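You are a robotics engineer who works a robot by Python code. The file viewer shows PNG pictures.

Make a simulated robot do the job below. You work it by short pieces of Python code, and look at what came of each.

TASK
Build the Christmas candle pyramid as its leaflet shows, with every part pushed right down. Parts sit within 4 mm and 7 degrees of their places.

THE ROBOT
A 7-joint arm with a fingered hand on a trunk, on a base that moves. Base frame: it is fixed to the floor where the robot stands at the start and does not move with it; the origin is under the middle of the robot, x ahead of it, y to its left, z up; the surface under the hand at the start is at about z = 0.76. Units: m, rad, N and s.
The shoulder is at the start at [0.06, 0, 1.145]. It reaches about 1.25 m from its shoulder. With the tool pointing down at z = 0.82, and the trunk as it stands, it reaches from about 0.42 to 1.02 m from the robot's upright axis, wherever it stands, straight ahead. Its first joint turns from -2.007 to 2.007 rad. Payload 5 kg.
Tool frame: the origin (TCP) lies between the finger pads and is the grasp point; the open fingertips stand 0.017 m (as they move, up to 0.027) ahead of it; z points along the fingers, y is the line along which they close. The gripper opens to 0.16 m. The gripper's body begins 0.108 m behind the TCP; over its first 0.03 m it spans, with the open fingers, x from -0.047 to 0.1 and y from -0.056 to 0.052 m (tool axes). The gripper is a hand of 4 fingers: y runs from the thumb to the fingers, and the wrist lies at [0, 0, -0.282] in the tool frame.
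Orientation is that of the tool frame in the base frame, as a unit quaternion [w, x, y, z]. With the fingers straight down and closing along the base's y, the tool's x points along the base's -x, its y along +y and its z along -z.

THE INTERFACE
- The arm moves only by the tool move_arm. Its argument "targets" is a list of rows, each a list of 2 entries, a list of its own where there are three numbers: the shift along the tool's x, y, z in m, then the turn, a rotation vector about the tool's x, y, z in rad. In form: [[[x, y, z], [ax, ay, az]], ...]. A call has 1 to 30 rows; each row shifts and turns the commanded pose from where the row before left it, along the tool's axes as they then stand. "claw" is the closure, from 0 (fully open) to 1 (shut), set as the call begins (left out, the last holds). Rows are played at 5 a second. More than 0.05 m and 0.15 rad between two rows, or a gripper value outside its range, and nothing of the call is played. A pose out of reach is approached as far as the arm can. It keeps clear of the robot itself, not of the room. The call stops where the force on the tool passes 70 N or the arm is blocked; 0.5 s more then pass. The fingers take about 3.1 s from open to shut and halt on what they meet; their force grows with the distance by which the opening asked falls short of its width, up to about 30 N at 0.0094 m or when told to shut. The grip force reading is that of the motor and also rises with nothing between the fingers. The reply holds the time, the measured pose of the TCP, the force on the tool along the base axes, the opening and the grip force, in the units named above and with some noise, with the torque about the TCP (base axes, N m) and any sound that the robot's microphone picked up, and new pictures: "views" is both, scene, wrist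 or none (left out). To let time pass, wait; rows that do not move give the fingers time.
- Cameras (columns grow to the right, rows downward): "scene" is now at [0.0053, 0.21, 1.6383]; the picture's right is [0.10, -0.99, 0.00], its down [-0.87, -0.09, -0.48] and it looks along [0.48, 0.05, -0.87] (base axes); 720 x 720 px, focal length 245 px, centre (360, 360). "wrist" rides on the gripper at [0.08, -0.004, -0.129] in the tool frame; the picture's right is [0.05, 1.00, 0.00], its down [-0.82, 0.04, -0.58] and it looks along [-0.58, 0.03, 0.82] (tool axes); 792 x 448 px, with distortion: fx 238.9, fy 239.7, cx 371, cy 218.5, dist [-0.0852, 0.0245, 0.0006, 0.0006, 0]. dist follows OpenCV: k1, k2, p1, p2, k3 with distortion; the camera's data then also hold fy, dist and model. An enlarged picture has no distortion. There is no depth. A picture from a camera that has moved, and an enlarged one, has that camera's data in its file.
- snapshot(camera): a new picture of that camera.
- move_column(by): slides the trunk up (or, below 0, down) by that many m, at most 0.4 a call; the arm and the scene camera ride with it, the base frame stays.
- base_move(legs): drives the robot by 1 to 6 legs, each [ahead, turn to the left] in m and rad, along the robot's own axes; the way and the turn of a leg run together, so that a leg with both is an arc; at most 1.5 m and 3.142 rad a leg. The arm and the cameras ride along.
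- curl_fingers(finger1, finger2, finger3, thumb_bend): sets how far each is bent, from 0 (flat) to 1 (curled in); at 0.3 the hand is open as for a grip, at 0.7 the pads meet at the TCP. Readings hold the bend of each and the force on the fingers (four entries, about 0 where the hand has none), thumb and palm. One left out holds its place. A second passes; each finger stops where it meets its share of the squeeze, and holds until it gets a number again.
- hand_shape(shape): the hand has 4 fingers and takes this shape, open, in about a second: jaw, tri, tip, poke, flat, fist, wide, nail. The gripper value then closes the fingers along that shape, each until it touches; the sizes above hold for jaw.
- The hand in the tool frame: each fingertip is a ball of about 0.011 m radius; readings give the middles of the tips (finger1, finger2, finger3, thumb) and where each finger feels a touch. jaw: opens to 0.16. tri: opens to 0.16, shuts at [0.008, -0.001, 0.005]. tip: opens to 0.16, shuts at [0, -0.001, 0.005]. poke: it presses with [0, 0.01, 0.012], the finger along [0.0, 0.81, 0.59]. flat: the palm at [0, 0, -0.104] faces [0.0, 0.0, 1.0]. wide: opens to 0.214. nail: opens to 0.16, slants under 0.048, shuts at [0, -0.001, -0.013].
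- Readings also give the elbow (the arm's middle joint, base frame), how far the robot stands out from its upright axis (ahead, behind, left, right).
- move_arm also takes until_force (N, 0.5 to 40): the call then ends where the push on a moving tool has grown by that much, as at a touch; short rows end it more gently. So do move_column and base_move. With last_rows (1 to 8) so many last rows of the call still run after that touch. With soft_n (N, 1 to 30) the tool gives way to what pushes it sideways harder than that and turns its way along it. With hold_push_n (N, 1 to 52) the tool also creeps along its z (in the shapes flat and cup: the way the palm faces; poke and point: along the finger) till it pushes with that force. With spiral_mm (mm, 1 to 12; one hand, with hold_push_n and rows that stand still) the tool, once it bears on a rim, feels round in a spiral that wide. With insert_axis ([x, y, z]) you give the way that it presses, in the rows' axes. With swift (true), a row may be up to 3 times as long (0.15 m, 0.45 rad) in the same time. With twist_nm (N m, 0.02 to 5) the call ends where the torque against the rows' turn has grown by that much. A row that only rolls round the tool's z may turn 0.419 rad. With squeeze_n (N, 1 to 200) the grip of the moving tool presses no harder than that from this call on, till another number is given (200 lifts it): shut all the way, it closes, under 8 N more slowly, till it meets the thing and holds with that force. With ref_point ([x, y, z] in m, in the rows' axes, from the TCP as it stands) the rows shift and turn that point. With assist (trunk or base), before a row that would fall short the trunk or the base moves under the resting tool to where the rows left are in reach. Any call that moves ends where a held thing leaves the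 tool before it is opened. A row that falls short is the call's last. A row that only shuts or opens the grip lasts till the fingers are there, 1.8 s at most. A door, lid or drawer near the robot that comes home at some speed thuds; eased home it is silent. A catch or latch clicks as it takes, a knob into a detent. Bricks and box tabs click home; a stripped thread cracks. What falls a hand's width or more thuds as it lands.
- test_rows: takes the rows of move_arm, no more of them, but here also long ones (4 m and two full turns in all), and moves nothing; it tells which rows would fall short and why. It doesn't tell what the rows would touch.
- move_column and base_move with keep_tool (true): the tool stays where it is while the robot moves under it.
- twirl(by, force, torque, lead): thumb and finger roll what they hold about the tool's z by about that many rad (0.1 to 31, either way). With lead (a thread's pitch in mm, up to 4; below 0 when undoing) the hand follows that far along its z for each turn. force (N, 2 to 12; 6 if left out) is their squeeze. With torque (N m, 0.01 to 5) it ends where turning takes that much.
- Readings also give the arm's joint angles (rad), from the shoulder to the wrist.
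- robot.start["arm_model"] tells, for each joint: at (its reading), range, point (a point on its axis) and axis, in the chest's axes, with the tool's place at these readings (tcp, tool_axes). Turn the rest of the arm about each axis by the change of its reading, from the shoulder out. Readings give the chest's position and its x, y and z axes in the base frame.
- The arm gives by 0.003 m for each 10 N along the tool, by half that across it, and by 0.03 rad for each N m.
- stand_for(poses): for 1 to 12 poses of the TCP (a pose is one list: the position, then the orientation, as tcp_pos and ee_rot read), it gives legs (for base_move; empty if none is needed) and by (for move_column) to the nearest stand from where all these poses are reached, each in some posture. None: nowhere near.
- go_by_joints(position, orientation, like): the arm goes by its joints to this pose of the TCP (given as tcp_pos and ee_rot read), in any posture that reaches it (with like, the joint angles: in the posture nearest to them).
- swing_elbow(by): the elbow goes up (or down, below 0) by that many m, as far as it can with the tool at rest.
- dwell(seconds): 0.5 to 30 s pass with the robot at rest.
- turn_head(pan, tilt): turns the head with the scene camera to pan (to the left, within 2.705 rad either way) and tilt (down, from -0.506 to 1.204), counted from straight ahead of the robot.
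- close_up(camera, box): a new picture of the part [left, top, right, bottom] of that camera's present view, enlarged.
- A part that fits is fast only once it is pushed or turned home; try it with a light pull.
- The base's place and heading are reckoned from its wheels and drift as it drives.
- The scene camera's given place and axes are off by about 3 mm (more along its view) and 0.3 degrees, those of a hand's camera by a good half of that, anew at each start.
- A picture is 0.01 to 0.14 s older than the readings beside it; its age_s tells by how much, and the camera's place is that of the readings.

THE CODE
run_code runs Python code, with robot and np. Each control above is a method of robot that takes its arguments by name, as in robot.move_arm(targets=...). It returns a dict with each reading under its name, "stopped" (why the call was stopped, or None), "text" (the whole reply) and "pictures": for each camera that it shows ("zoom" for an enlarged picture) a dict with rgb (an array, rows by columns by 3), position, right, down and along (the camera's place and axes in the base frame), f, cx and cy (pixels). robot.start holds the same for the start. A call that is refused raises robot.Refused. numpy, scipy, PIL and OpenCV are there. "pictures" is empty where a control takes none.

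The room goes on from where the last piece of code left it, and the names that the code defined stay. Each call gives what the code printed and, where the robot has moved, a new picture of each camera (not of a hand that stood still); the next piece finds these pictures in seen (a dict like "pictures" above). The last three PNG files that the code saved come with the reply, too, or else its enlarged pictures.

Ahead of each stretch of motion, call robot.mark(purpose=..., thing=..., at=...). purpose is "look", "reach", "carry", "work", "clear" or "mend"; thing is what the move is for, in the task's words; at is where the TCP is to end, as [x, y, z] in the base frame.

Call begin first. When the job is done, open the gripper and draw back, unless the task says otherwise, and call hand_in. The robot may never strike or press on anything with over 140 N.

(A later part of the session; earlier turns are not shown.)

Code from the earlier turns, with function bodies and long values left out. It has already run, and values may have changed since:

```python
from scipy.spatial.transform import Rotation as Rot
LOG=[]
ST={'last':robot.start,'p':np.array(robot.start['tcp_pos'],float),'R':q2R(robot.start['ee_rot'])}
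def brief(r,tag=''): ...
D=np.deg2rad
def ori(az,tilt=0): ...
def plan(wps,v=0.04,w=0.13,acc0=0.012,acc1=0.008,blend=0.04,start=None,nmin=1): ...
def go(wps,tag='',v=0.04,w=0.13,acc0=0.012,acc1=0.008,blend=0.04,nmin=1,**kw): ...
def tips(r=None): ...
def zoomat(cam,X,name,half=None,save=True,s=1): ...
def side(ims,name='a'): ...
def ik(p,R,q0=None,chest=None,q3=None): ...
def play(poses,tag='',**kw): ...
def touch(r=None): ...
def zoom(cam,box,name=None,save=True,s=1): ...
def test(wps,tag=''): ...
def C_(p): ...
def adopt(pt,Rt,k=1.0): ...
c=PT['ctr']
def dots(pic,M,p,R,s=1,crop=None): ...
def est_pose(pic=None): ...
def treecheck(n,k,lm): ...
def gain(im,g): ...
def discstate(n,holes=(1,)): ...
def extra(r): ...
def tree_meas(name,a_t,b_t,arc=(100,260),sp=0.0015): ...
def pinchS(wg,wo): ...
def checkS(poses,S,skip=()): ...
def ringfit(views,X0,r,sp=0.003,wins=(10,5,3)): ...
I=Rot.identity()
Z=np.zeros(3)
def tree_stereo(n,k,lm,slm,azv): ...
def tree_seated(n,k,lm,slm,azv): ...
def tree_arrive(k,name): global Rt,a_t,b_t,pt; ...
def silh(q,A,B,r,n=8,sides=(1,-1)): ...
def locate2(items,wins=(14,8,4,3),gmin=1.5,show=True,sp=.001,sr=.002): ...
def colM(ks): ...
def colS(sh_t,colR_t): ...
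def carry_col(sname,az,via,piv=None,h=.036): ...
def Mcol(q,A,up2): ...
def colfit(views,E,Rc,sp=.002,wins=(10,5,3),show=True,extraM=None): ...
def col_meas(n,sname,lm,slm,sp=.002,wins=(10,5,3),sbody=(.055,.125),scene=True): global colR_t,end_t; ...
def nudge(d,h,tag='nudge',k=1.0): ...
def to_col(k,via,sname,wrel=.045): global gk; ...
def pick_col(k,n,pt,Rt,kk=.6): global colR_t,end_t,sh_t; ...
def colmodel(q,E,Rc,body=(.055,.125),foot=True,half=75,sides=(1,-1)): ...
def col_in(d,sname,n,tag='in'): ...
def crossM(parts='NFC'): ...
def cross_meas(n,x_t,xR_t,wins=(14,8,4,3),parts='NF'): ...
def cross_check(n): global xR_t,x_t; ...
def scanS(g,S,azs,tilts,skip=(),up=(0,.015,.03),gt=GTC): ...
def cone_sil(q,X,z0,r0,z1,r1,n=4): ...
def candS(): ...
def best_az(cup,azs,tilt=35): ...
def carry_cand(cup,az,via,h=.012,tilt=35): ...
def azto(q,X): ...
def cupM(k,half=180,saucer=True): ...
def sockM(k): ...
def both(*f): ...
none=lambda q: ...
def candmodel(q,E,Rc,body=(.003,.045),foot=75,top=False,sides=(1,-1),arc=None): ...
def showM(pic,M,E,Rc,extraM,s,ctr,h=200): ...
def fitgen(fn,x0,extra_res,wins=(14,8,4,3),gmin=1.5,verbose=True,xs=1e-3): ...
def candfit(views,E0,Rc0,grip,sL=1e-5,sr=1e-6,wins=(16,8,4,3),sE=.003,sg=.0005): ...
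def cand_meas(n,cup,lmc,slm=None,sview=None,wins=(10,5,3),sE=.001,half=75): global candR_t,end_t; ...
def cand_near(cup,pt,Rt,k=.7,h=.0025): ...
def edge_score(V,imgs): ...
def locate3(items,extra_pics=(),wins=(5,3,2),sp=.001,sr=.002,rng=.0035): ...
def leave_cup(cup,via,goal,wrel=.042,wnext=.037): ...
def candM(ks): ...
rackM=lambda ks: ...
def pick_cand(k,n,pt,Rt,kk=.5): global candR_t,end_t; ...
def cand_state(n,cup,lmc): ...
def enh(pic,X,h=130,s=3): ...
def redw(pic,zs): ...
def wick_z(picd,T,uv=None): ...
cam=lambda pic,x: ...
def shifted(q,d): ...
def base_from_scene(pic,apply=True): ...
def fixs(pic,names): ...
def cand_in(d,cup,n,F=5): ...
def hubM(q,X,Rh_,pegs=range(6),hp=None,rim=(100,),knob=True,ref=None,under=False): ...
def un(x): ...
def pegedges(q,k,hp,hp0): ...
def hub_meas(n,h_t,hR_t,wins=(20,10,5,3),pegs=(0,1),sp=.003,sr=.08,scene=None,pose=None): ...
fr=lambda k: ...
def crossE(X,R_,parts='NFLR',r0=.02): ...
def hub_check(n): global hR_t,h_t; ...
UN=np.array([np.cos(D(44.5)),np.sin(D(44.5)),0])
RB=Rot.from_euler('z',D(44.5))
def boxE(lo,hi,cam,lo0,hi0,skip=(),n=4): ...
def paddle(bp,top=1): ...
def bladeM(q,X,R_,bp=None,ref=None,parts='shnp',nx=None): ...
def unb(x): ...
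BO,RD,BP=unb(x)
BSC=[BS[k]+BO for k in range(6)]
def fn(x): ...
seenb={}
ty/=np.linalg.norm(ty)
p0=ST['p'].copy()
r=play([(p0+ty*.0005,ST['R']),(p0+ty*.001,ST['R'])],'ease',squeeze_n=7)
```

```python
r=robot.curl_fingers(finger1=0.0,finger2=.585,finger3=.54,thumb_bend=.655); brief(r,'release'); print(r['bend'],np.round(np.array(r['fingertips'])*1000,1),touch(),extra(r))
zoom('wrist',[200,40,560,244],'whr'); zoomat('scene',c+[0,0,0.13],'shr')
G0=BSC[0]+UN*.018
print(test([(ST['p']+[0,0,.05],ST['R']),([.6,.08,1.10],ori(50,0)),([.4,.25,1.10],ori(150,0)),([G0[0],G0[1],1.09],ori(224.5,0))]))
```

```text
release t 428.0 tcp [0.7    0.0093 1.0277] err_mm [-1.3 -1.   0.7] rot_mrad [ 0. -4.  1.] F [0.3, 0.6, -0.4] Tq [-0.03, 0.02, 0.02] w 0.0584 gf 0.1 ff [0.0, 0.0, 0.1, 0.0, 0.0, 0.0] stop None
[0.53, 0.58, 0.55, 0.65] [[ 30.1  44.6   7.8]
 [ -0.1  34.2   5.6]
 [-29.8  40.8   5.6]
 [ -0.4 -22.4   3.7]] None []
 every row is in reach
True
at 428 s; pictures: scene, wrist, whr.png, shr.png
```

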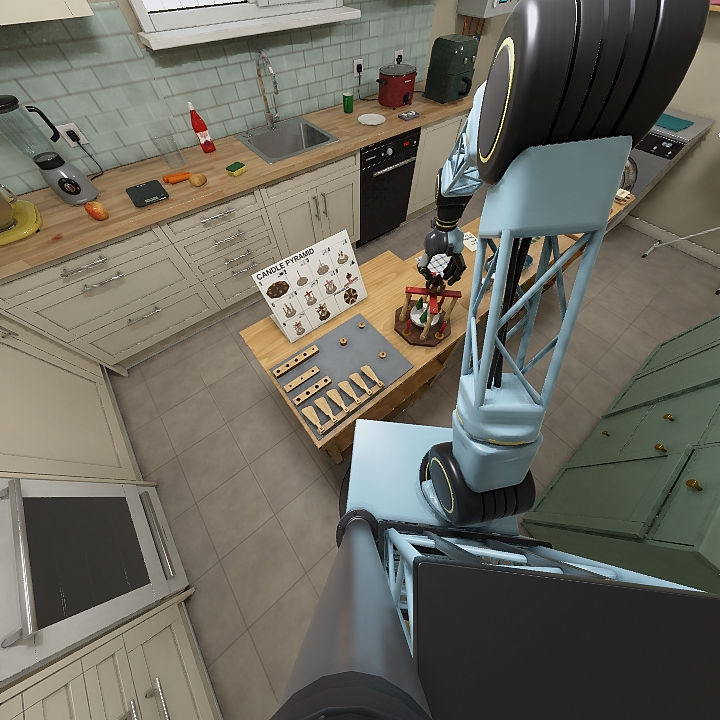

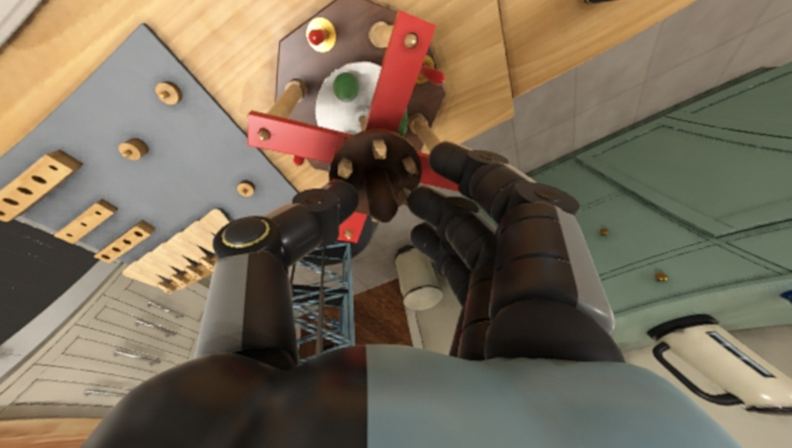

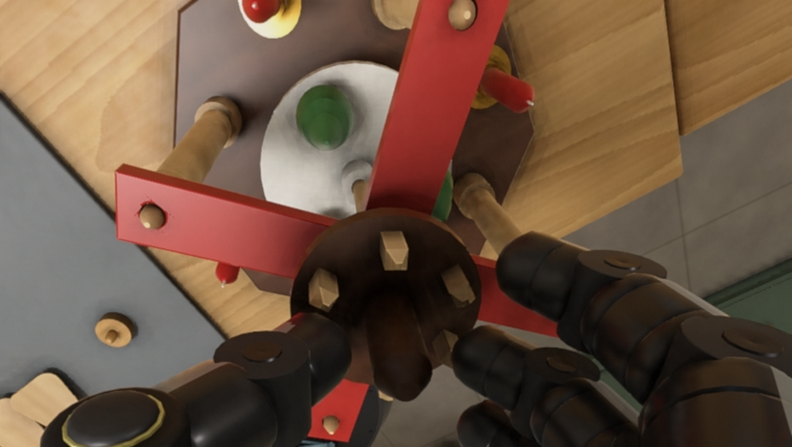

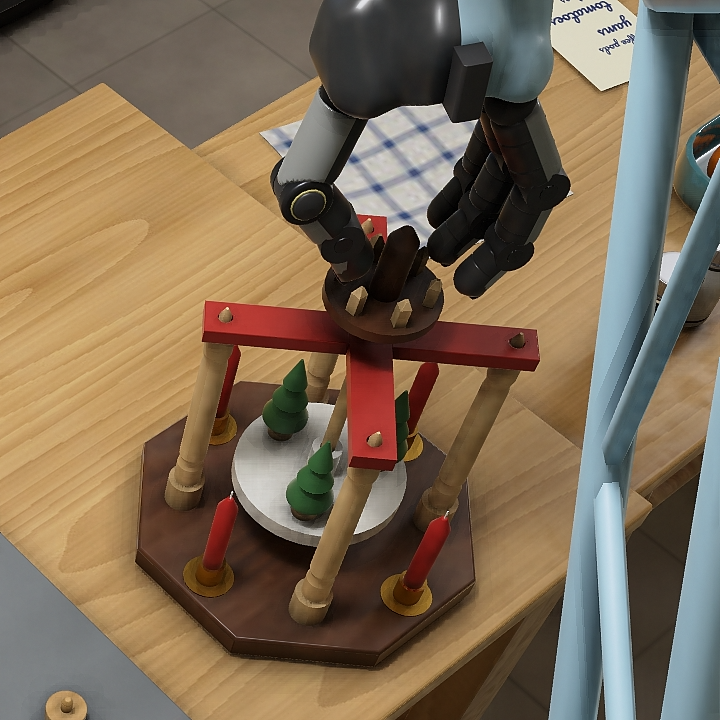

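```python
RP=ori(224.5,0); GB=np.array([.0183,0,-.0058]); GTB=np.array([0,.0035,.005])
def bpick(i): return BSC[i]+RD.apply(GB)-RP.apply(GTB)
g=bpick(0); print(g)
robot.mark(purpose='reach',thing='blade',at=g.tolist())
ps=plan([(ST['p']+[0,0,.06],ST['R']),([.6,.085,1.095],ori(52,0)),([.4,.24,1.09],ori(140,0)),([g[0],g[1],1.082],RP)],v=.045,w=.145,acc0=.015,acc1=.012,blend=.03); print(len(ps))
r=play(ps,'to rack',squeeze_n=9); print(r['bend'],np.round(np.array(r['fingertips'])*1000,1),r['joint angles'],r['chest position'])
```

```text
[0.2079 0.3682 0.7973]
30
to rack t 434.6 tcp [0.2056 0.3672 1.0825] err_mm [-2.3 -1.   0.5] rot_mrad [-2. -1. -2.] F [0.1, -0.2, -0.7] Tq [-0.01, -0.01, -0.02] w 0.1309 gf 0.1 ff [0.0, 0.0, 0.0, 0.0, 0.0, 0.1] stop None
[0.07, 0.58, 0.54, 0.65] [[ 30.2 119.7 -10.1]
 [ -0.1  34.2   5.6]
 [-30.1  43.1   5.8]
 [ -0.6 -23.1   4.6]] [-0.744, -0.037, 0.443, 2.344, 0.016, 0.831, -1.168] [-0.0001, -0.0, 1.143]
at 435 s; pictures: scene, wrist
```

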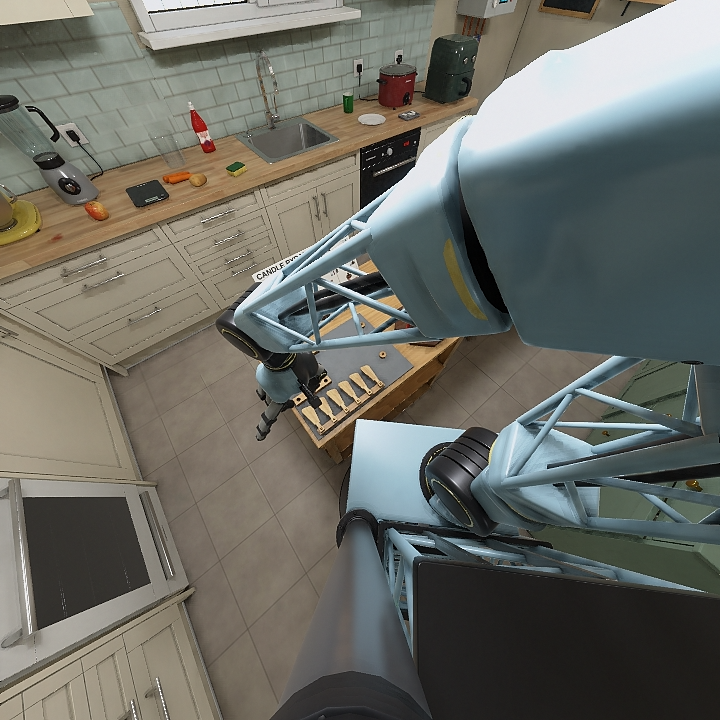

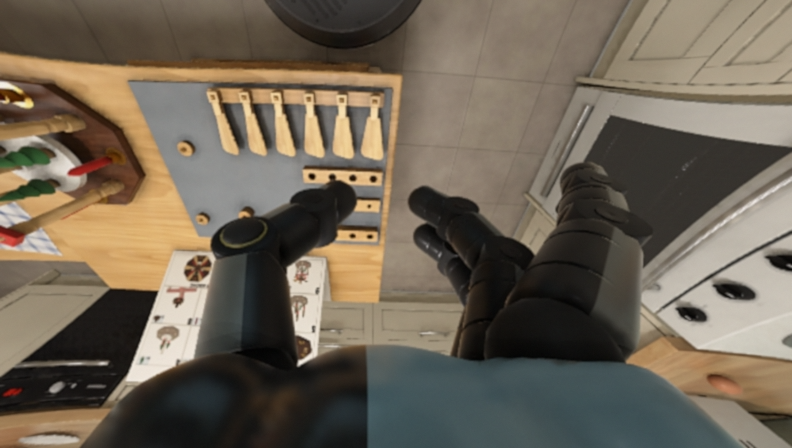

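```python
r=robot.move_column(by=-.25); ST['p']=ST['p']+[0,0,-.25]; brief(r,'column'); print(r['bend'],np.round(np.array(r['fingertips'])*1000,1),r['joint angles'],r['chest position'],r['chest axes'],extra(r))
zoom('wrist',[200,60,560,264],'wb0'); zoomat('scene',BSC[1]+UN*.03,'sb0')
```

```text
column t 435.8 tcp [0.2056 0.3678 1.0369] err_mm [ -2.3  -0.4 204.9] rot_mrad [-1. -3. -3.] F [0.1, 0.8, -0.2] Tq [0.01, -0.01, 0.0] w 0.1375 gf 0.0 ff [0.0, 0.1, 0.0, 0.0, 0.1, 0.0] stop None
[0.0, 0.58, 0.54, 0.65] [[ 30.  126.1 -15.8]
 [ -0.1  34.2   5.6]
 [-30.1  43.1   5.8]
 [ -0.6 -23.1   4.6]] [-0.744, -0.038, 0.442, 2.344, 0.017, 0.833, -1.169] [-0.0006, 0.0006, 1.0953] [[1.0, 0.0, -0.0001], [0.0, 1.0, -0.0003], [0.0001, 0.0003, 1.0]] ["out of reach, approached as far as the arm can: row 1 (row 1: the arm would meet the robot's body; short by 0.204 m and 0.0 rad)"]
at 436 s; pictures: scene, wrist, wb0.png, sb0.png
```

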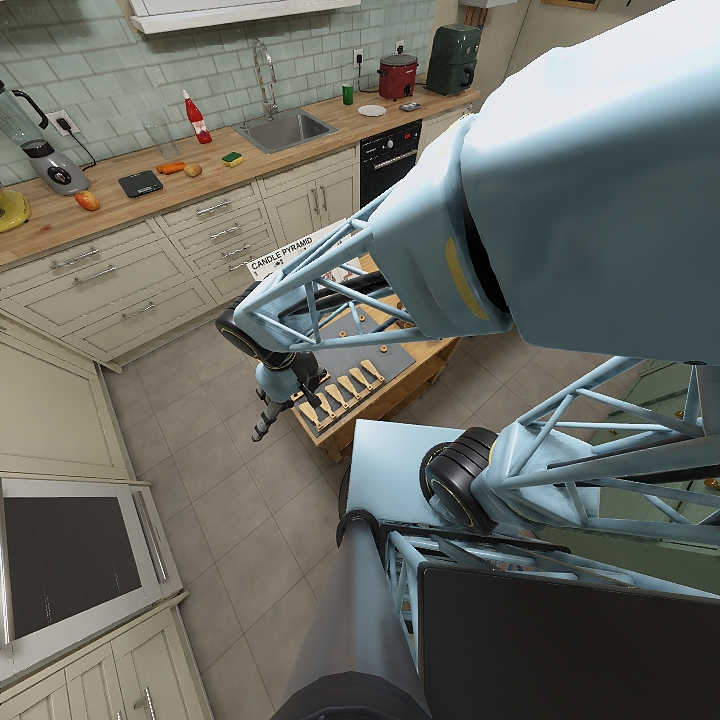

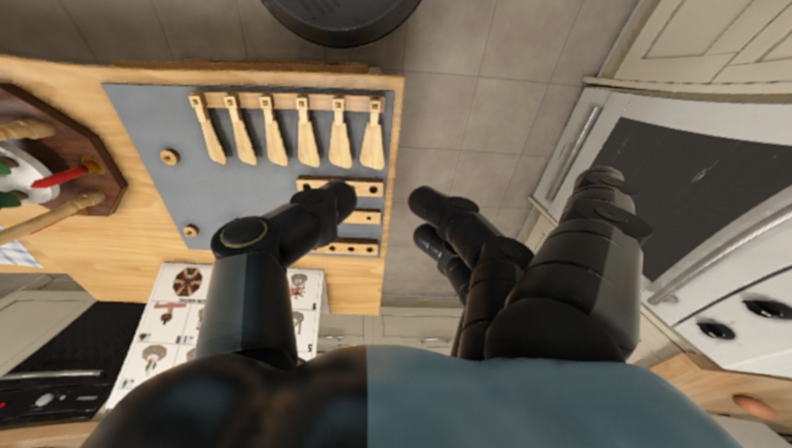

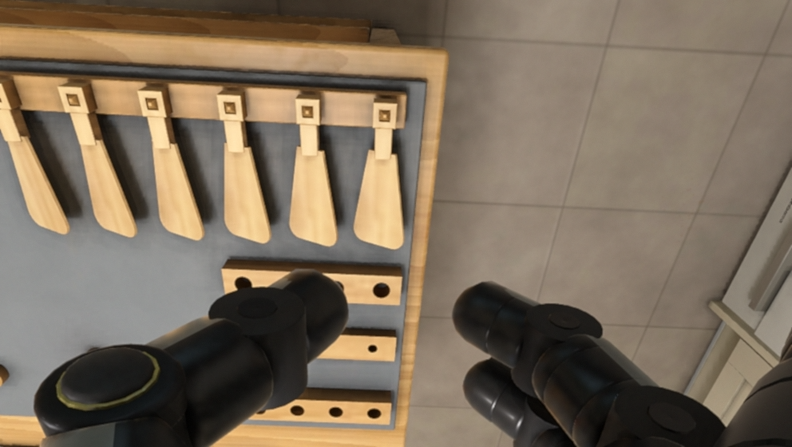

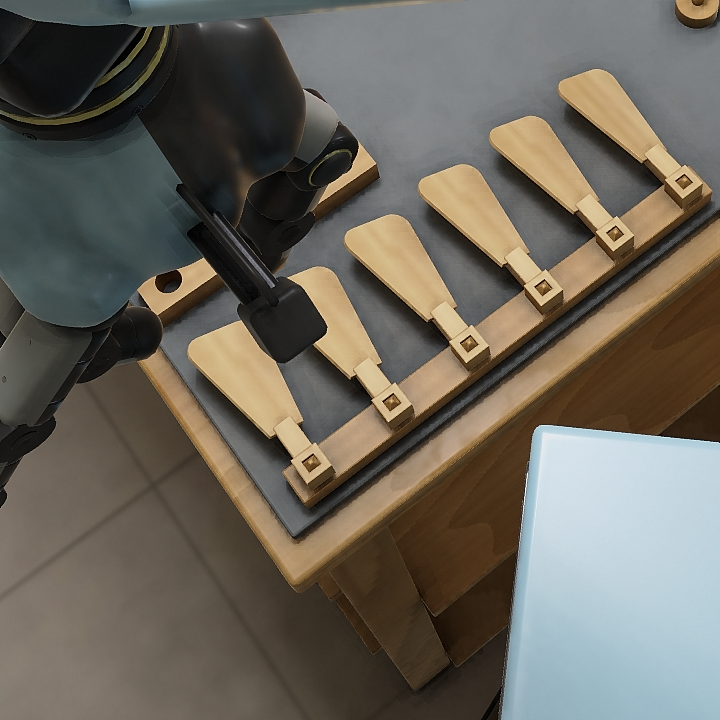

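```python
ST['p'][2]=1.0362
for i in range(6):
    g=bpick(i)
    for t in (0,3):
        R_=ori(224.5,t); test([([*(g[:2]+UN[:2]*.03),.93],R_),(g+[0,0,.035],R_),(g,R_)],'%d %d'%(i,t))
    for h in (0,.035,.1):
        q,e=ik(g+[0,0,h],RP); print('   ',h,np.round(q,2))
print(robot.stand_for(poses=[[*bpick(i),*np.roll(RP.as_quat(),1)] for i in range(6)])['text'][:300])
```

```text
0 0 every row is in reach
0 3 every row is in reach
    0 [-0.79  0.51  0.44  2.48 -0.82  0.29 -0.37]
    0.035 [-0.79  0.41  0.44  2.48 -0.55  0.34 -0.63]
    0.1 [-0.78  0.25  0.44  2.46 -0.23  0.47 -0.93]
1 0 every row is in reach
1 3 every row is in reach
    0 [-0.65  0.49  0.44  2.52 -0.88  0.27 -0.43]
    0.035 [-0.65  0.39  0.44  2.52 -0.56  0.31 -0.74]
    0.1 [-0.65  0.22  0.44  2.5  -0.21  0.46 -1.08]
2 0 every row is in reach
2 3 would fall short: row 2, 3 (row 2: joint 4 at its end (1 is at the shoulder); short by 0.018 m and 0.0 rad; the last pose is in reach with the trunk moved by 0.05 m; with assist the robot looks for a place from which the rows are 
    0 [-0.51  0.49  0.44  2.54 -0.92  0.25 -0.53]
    0.035 [-0.51  0.38  0.44  2.54 -0.58  0.3  -0.86]
    0.1 [-0.5   0.2   0.44  2.52 -0.2   0.45 -1.23]
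3 0 every row is in reach
3 3 would fall short: row 2, 3 (row 2: joint 4 at its end (1 is at the shoulder); short by 0.024 m and 0.0 rad; the last pose is in reach with the trunk moved by 0.1 m; with assist the robot looks for a place from which the rows are i
    0 [-0.37  0.48  0.44  2.55 -0.94  0.25 -0.66]
    0.035 [-0.37  0.38  0.44  2.55 -0.58  0.29 -1.  ]
    0.1 [-0.36  0.2   0.44  2.53 -0.2   0.44 -1.38]
4 0 every row is in reach
4 3 would fall short: row 2, 3 (row 2: joint 4 at its end (1 is at the shoulder); short by 0.012 m and 0.0 rad; the last pose is in reach with the trunk moved by 0.05 m; with assist the robot looks for a place from which the rows are 
    0 [-0.22  0.49  0.44  2.54 -0.92  0.25 -0.82]
    0.035 [-0.22  0.38  0.44  2.54 -0.58  0.3  -1.15]
    0.1 [-0.22  0.2   0.44  2.52 -0.2   0.45 -1.52]
5 0 every row is in reach
5 3 every row is in reach
    0 [-0.09  0.49  0.44  2.52 -0.88  0.27 -1.  ]
    0.035 [-0.09  0.39  0.44  2.52 -0.56  0.31 -1.31]
    0.1 [-0.08  0.22  0.44  2.5  -0.21  0.46 -1.64]
legs: []
by: 0.0
at 436 s; pictures: scene, wrist
```

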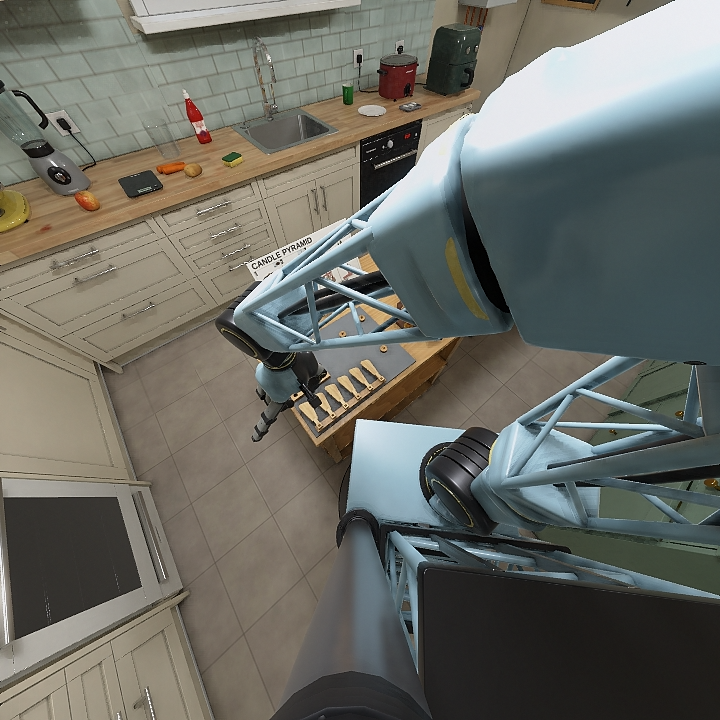

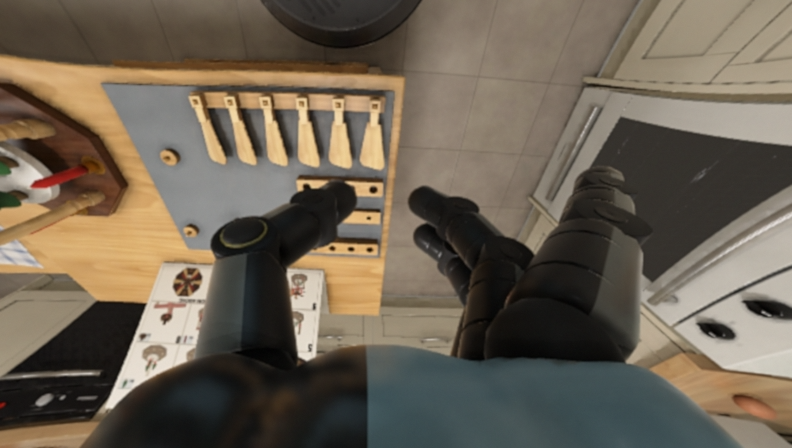

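```python
g=bpick(0)
r=go([(g+[0,0,.027],RP)],'hover b0',v=.04,acc0=.015,acc1=.008); print(r['joint angles'],r['chest position'])
zoom('wrist',[200,70,560,274],'wb0'); zoomat('scene',BSC[1]+UN*.03,'sb0')
```

```text
hover b0 t 438.1 tcp [0.2046 0.3674 0.825 ] err_mm [-3.3 -0.8  0.7] rot_mrad [4. 2. 5.] F [0.0, -0.4, -0.1] Tq [0.03, -0.03, -0.01] w 0.1378 gf 0.1 ff [0.0, 0.1, 0.0, 0.0, 0.1, 0.0] stop None
[-0.948, 0.41, 0.271, 2.484, -0.398, 0.279, -0.77] [-0.0007, 0.0005, 1.0953]
at 438 s; pictures: scene, wrist, wb0.png, sb0.png
```

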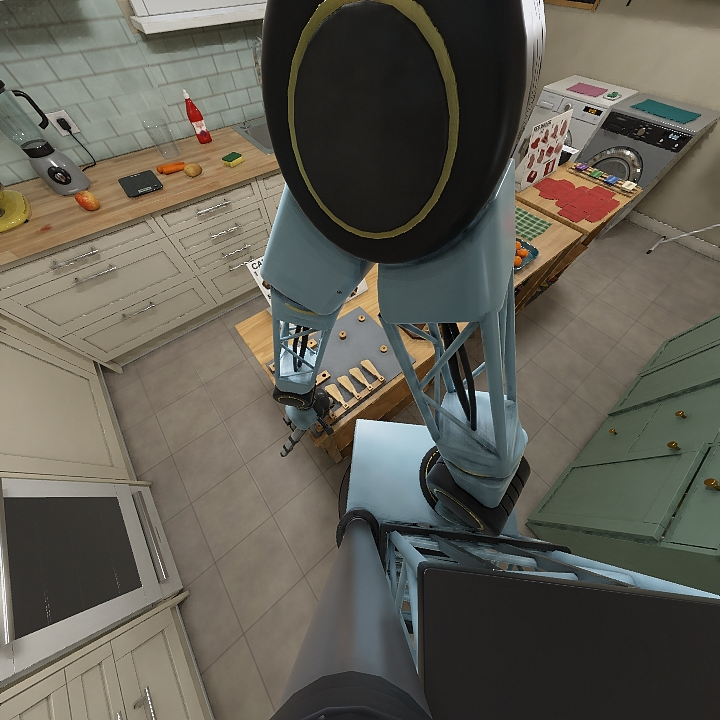

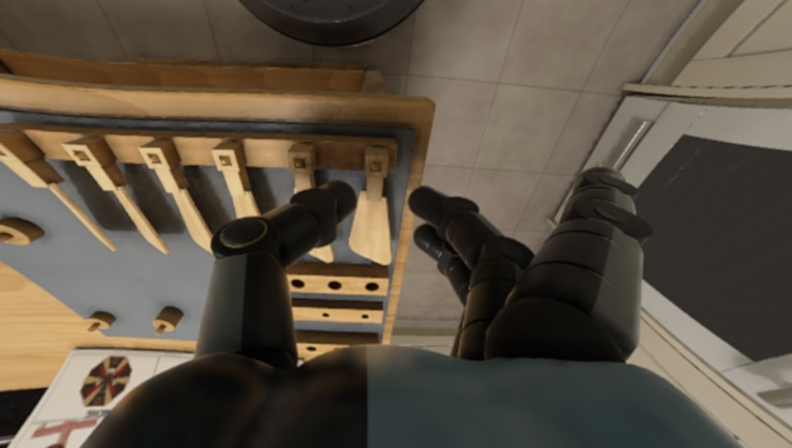

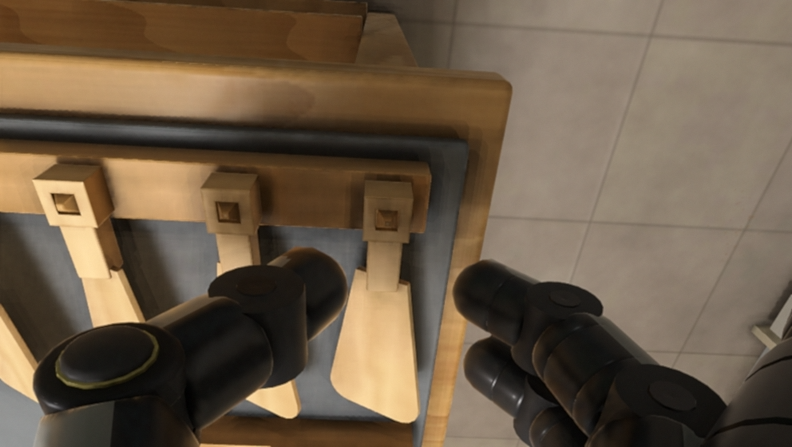

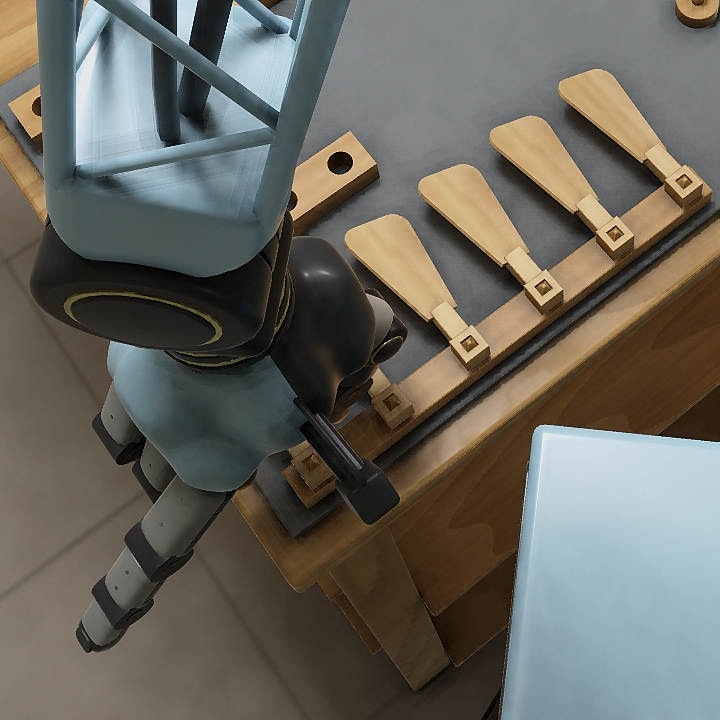

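```python
def rackM(i):
    def fn(q):
        M=bladeM(q,BSC[i],RD,parts='shnp')
        for j in (i+1,i+2):
            if j<6: M+=bladeM(q,BSC[j],RD,parts='sh')
        return M
    return fn
def bloc(pic,i):
    pt,Rt=locate3([(pic,rackM(i))],wins=(6,4,3),sp=.0015,sr=.003,rng=.005)
    q=C_(pic); side([dots(q,rackM(i)(q),Z,I,s=2)])
    print('grip in blade',np.round(1000*RD.inv().apply(pt+Rt.apply(GTB)-BSC[i]),1),'want',GB*1000); return pt,Rt
pt,Rt=bloc('wb0',0)
```

```text
fit n [171] med px [0.26]
true [0.2051 0.3671 0.824 ] -reading [ 0.5 -0.3 -1. ] -cmd [-2.7 -1.1 -0.3] [-0.  0.  2.]
grip in blade [14.2  1.  20.7] want [18.3  0.  -5.8]
at 438 s; pictures: a.png
```

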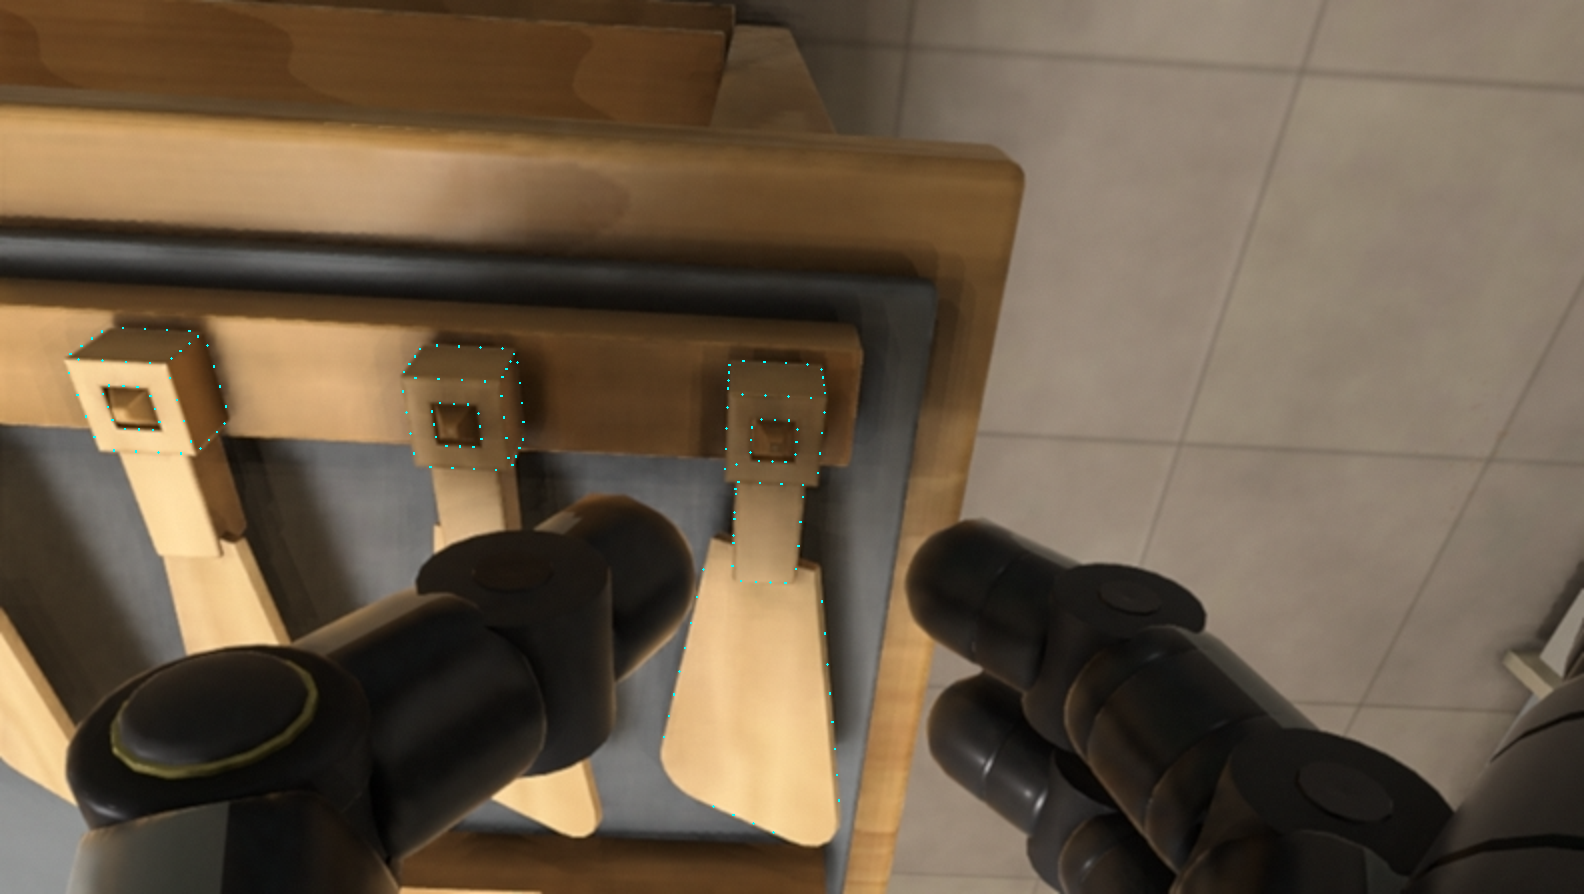

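```python
adopt(pt,Rt,.8)
r=go([(g+[0,0,.017],RP),(g,RP)],'down b0',v=.012,acc0=.008,acc1=.004,blend=.005,until_force=3); print(touch())
zoom('wrist',[200,70,560,274],'wb0g',save=False); pt,Rt=bloc('wb0g',0)
```

```text
down b0 t 439.7 tcp [0.2076 0.37   0.7968] err_mm [-0.3  1.8 -0.5] rot_mrad [4. 2. 5.] F [-0.3, -0.3, 0.3] Tq [-0.05, 0.02, 0.01] w 0.1378 gf 0.3 ff [0.0, 0.0, 0.0, 0.0, 0.3, 0.0] stop None
 [-, -, -, [0.0101, -0.0228, 0.0118]]
fit n [149] med px [0.37]
true [0.2085 0.3698 0.7975] -reading [ 0.9 -0.2  0.7] -cmd [0.6 1.6 0.2] [0. 0. 2.]
grip in blade [19.8  0.7 -5.5] want [18.3  0.  -5.8]
at 440 s; pictures: scene, wrist, a.png
```

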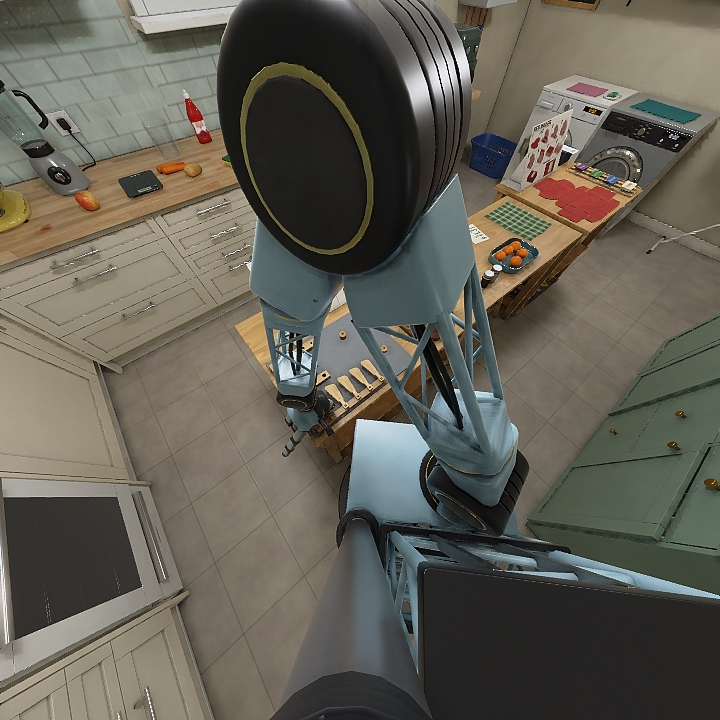

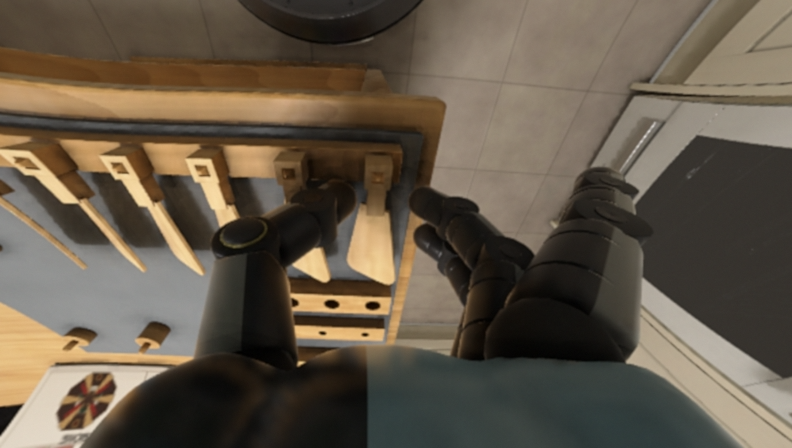

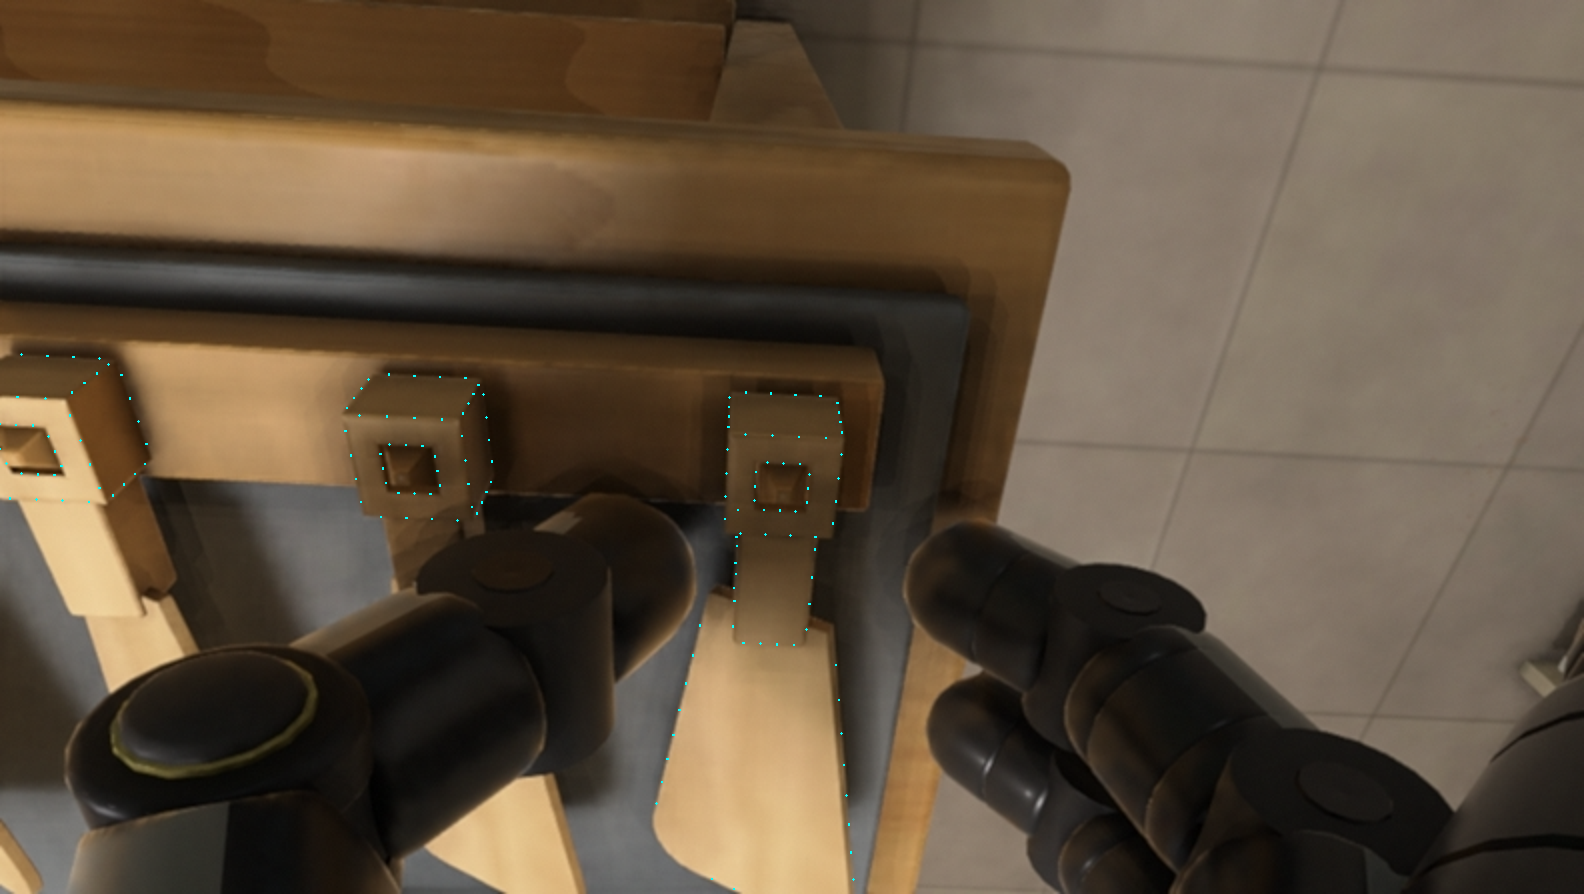

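```python
r=robot.curl_fingers(finger2=.75,thumb_bend=.725); brief(r,'pinch b0'); print(r['bend'],np.round(np.array(r['fingertips'])*1000,1),touch(),extra(r))
zoom('wrist',[200,70,560,274],'wb0p')
```

```text
pinch b0 t 440.9 tcp [0.2076 0.3698 0.7971] err_mm [-0.3  1.6 -0.2] rot_mrad [2. 1. 5.] F [0.6, -0.1, 1.8] Tq [-0.02, -0.03, -0.04] w 0.1303 gf 1.7 ff [0.0, 1.3, 0.0, 0.0, 2.5, 0.0] stop None
[0.0, 0.65, 0.54, 0.7] [[ 30.  126.1 -15.8]
 [ -0.4  22.1   4.5]
 [-30.1  43.1   5.8]
 [  0.8 -14.9   4.6]]  [-, [-0.0045, 0.0146, 0.0009], -, [0.0018, -0.0093, 0.0113]] []
at 441 s; pictures: scene, wrist, wb0p.png
```

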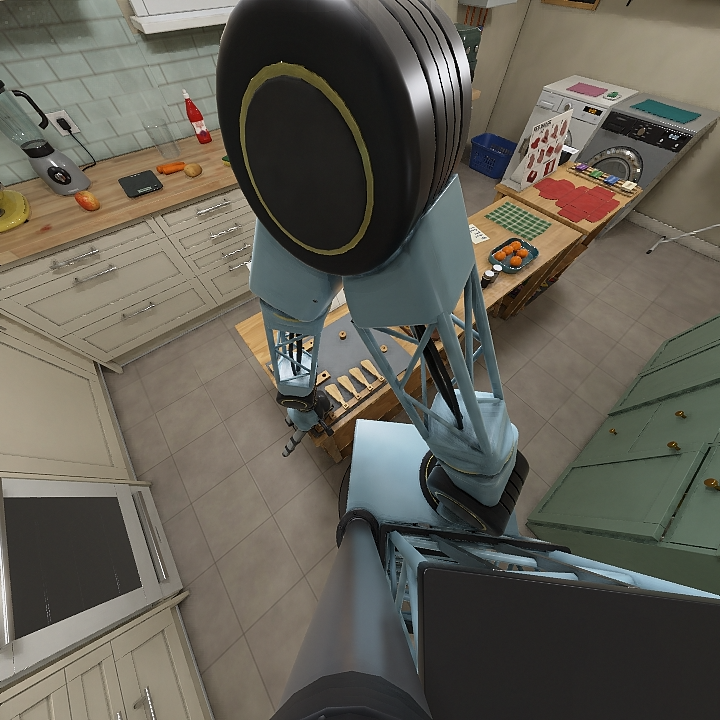

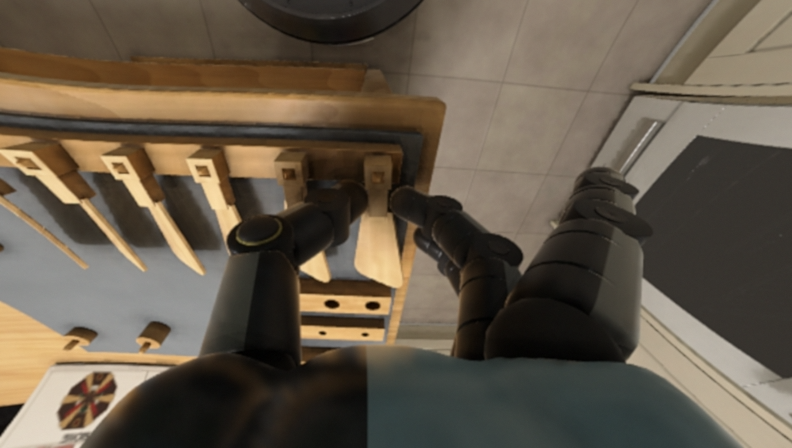

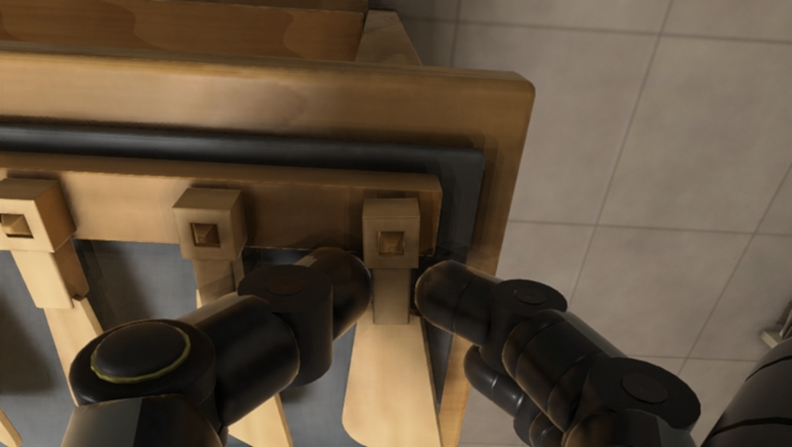

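```python
r=robot.snapshot(camera='wrist'); print(r['text'][:900])
```

```text
taken
at 441 s; pictures: none, as the robot has not moved
```

```python
r=robot.dwell(seconds=1.0); brief(r,'wait'); print(r['bend'],np.round(np.array(r['fingertips'])*1000,1),touch(),extra(r))
zoom('wrist',[310,140,442,215],'wb0z'); zoom('wrist',[200,90,560,294],'wb0p',save=False)
```

```text
wait t 441.9 tcp [0.2076 0.3699 0.7972] err_mm [-0.3  1.7 -0.1] rot_mrad [2. 1. 5.] F [1.0, -0.6, 1.7] Tq [0.0, 0.0, 0.03] w 0.1304 gf 2.0 ff [0.0, 1.3, 0.1, 0.0, 2.7, 0.1] stop None
[0.0, 0.65, 0.54, 0.7] [[ 30.  126.1 -15.8]
 [  0.1  21.7   4.8]
 [-30.1  43.1   5.8]
 [  0.8 -14.9   4.6]]  [-, [-0.0052, 0.0149, 0.0013], -, [0.0006, -0.0097, 0.0113]] []
at 442 s; pictures: scene, wrist, wb0z.png
```

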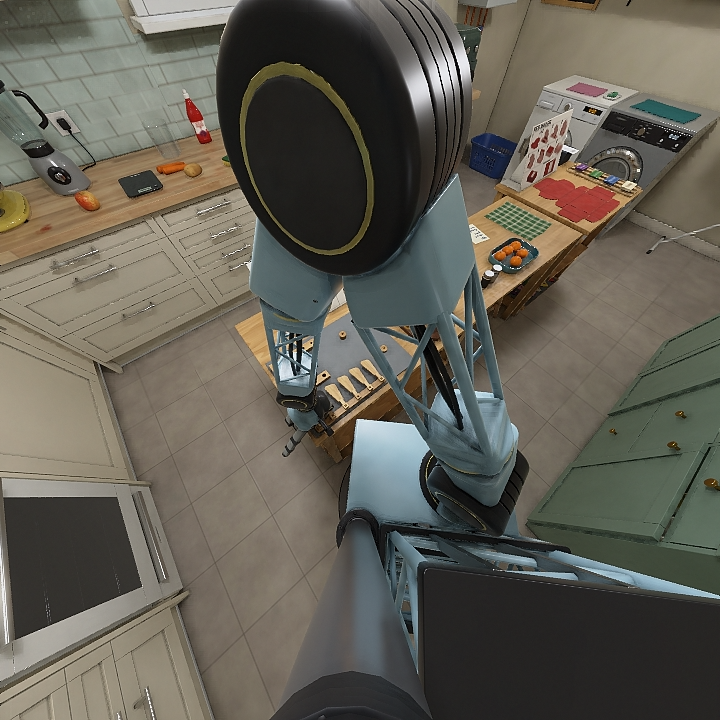

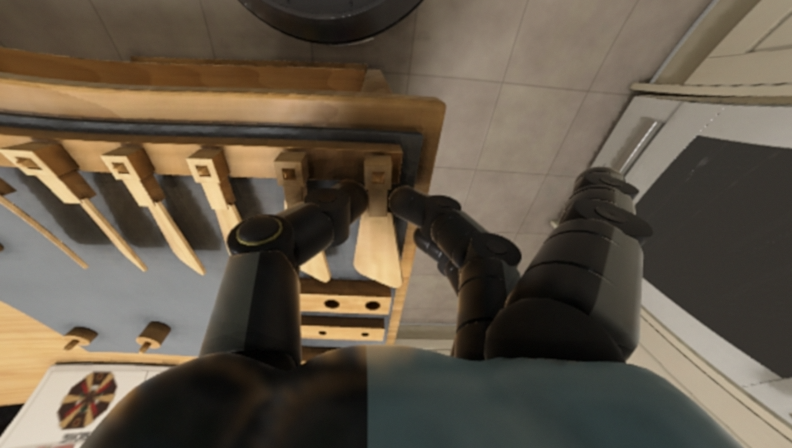

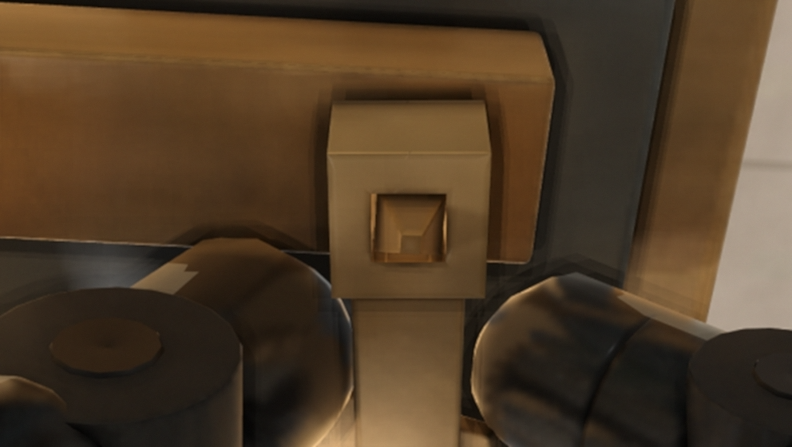

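```python
UP=np.array([-UN[1],UN[0],0]); gc=ST['p']+ST['R'].apply(GTB)
dR=Rot.from_rotvec([0,0,D(4.3)])*Rot.from_rotvec(-UN*D(1.7)); R1=dR*ST['R']; p1=gc+UN*-.0012+[0,0,.0006]+UP*.0005-R1.apply(GTB)
print('thumb d',np.round(1000*RB.inv().apply(p1+R1.apply([0,-.015,.0046])-ST['p']-ST['R'].apply([0,-.015,.0046])),1),'finger d',np.round(1000*RB.inv().apply(p1+R1.apply([0,.019,.0046])-ST['p']-ST['R'].apply([0,.019,.0046])),1))
r=go([(p1,R1)],'shift',nmin=3,squeeze_n=20); print(r['bend'],np.round(np.array(r['fingertips'])*1000,1)[[1,3]],touch(),extra(r))
zoom('wrist',[310,150,442,225],'wb0z')
```

```text
thumb d [0.2 0.6 1.1] finger d [-2.4  0.5  0.1]
shift t 443.1 tcp [0.2081 0.3693 0.7969] err_mm [ 1.4  1.3 -1.1] rot_mrad [ 3.  1. -0.] F [-0.7, 0.0, 0.5] Tq [0.04, 0.01, -0.04] w 0.1299 gf 1.7 ff [0.0, 1.4, 0.0, 0.0, 1.3, 0.0] stop None
[0.0, 0.66, 0.54, 0.7] [[ -0.2  20.8   4.2]
 [  0.3 -14.2   5. ]]  [-, [-0.0012, 0.0156, 0.0051], -, [-0.0034, -0.0066, 0.0101]] []
at 443 s; pictures: scene, wrist, wb0z.png
```

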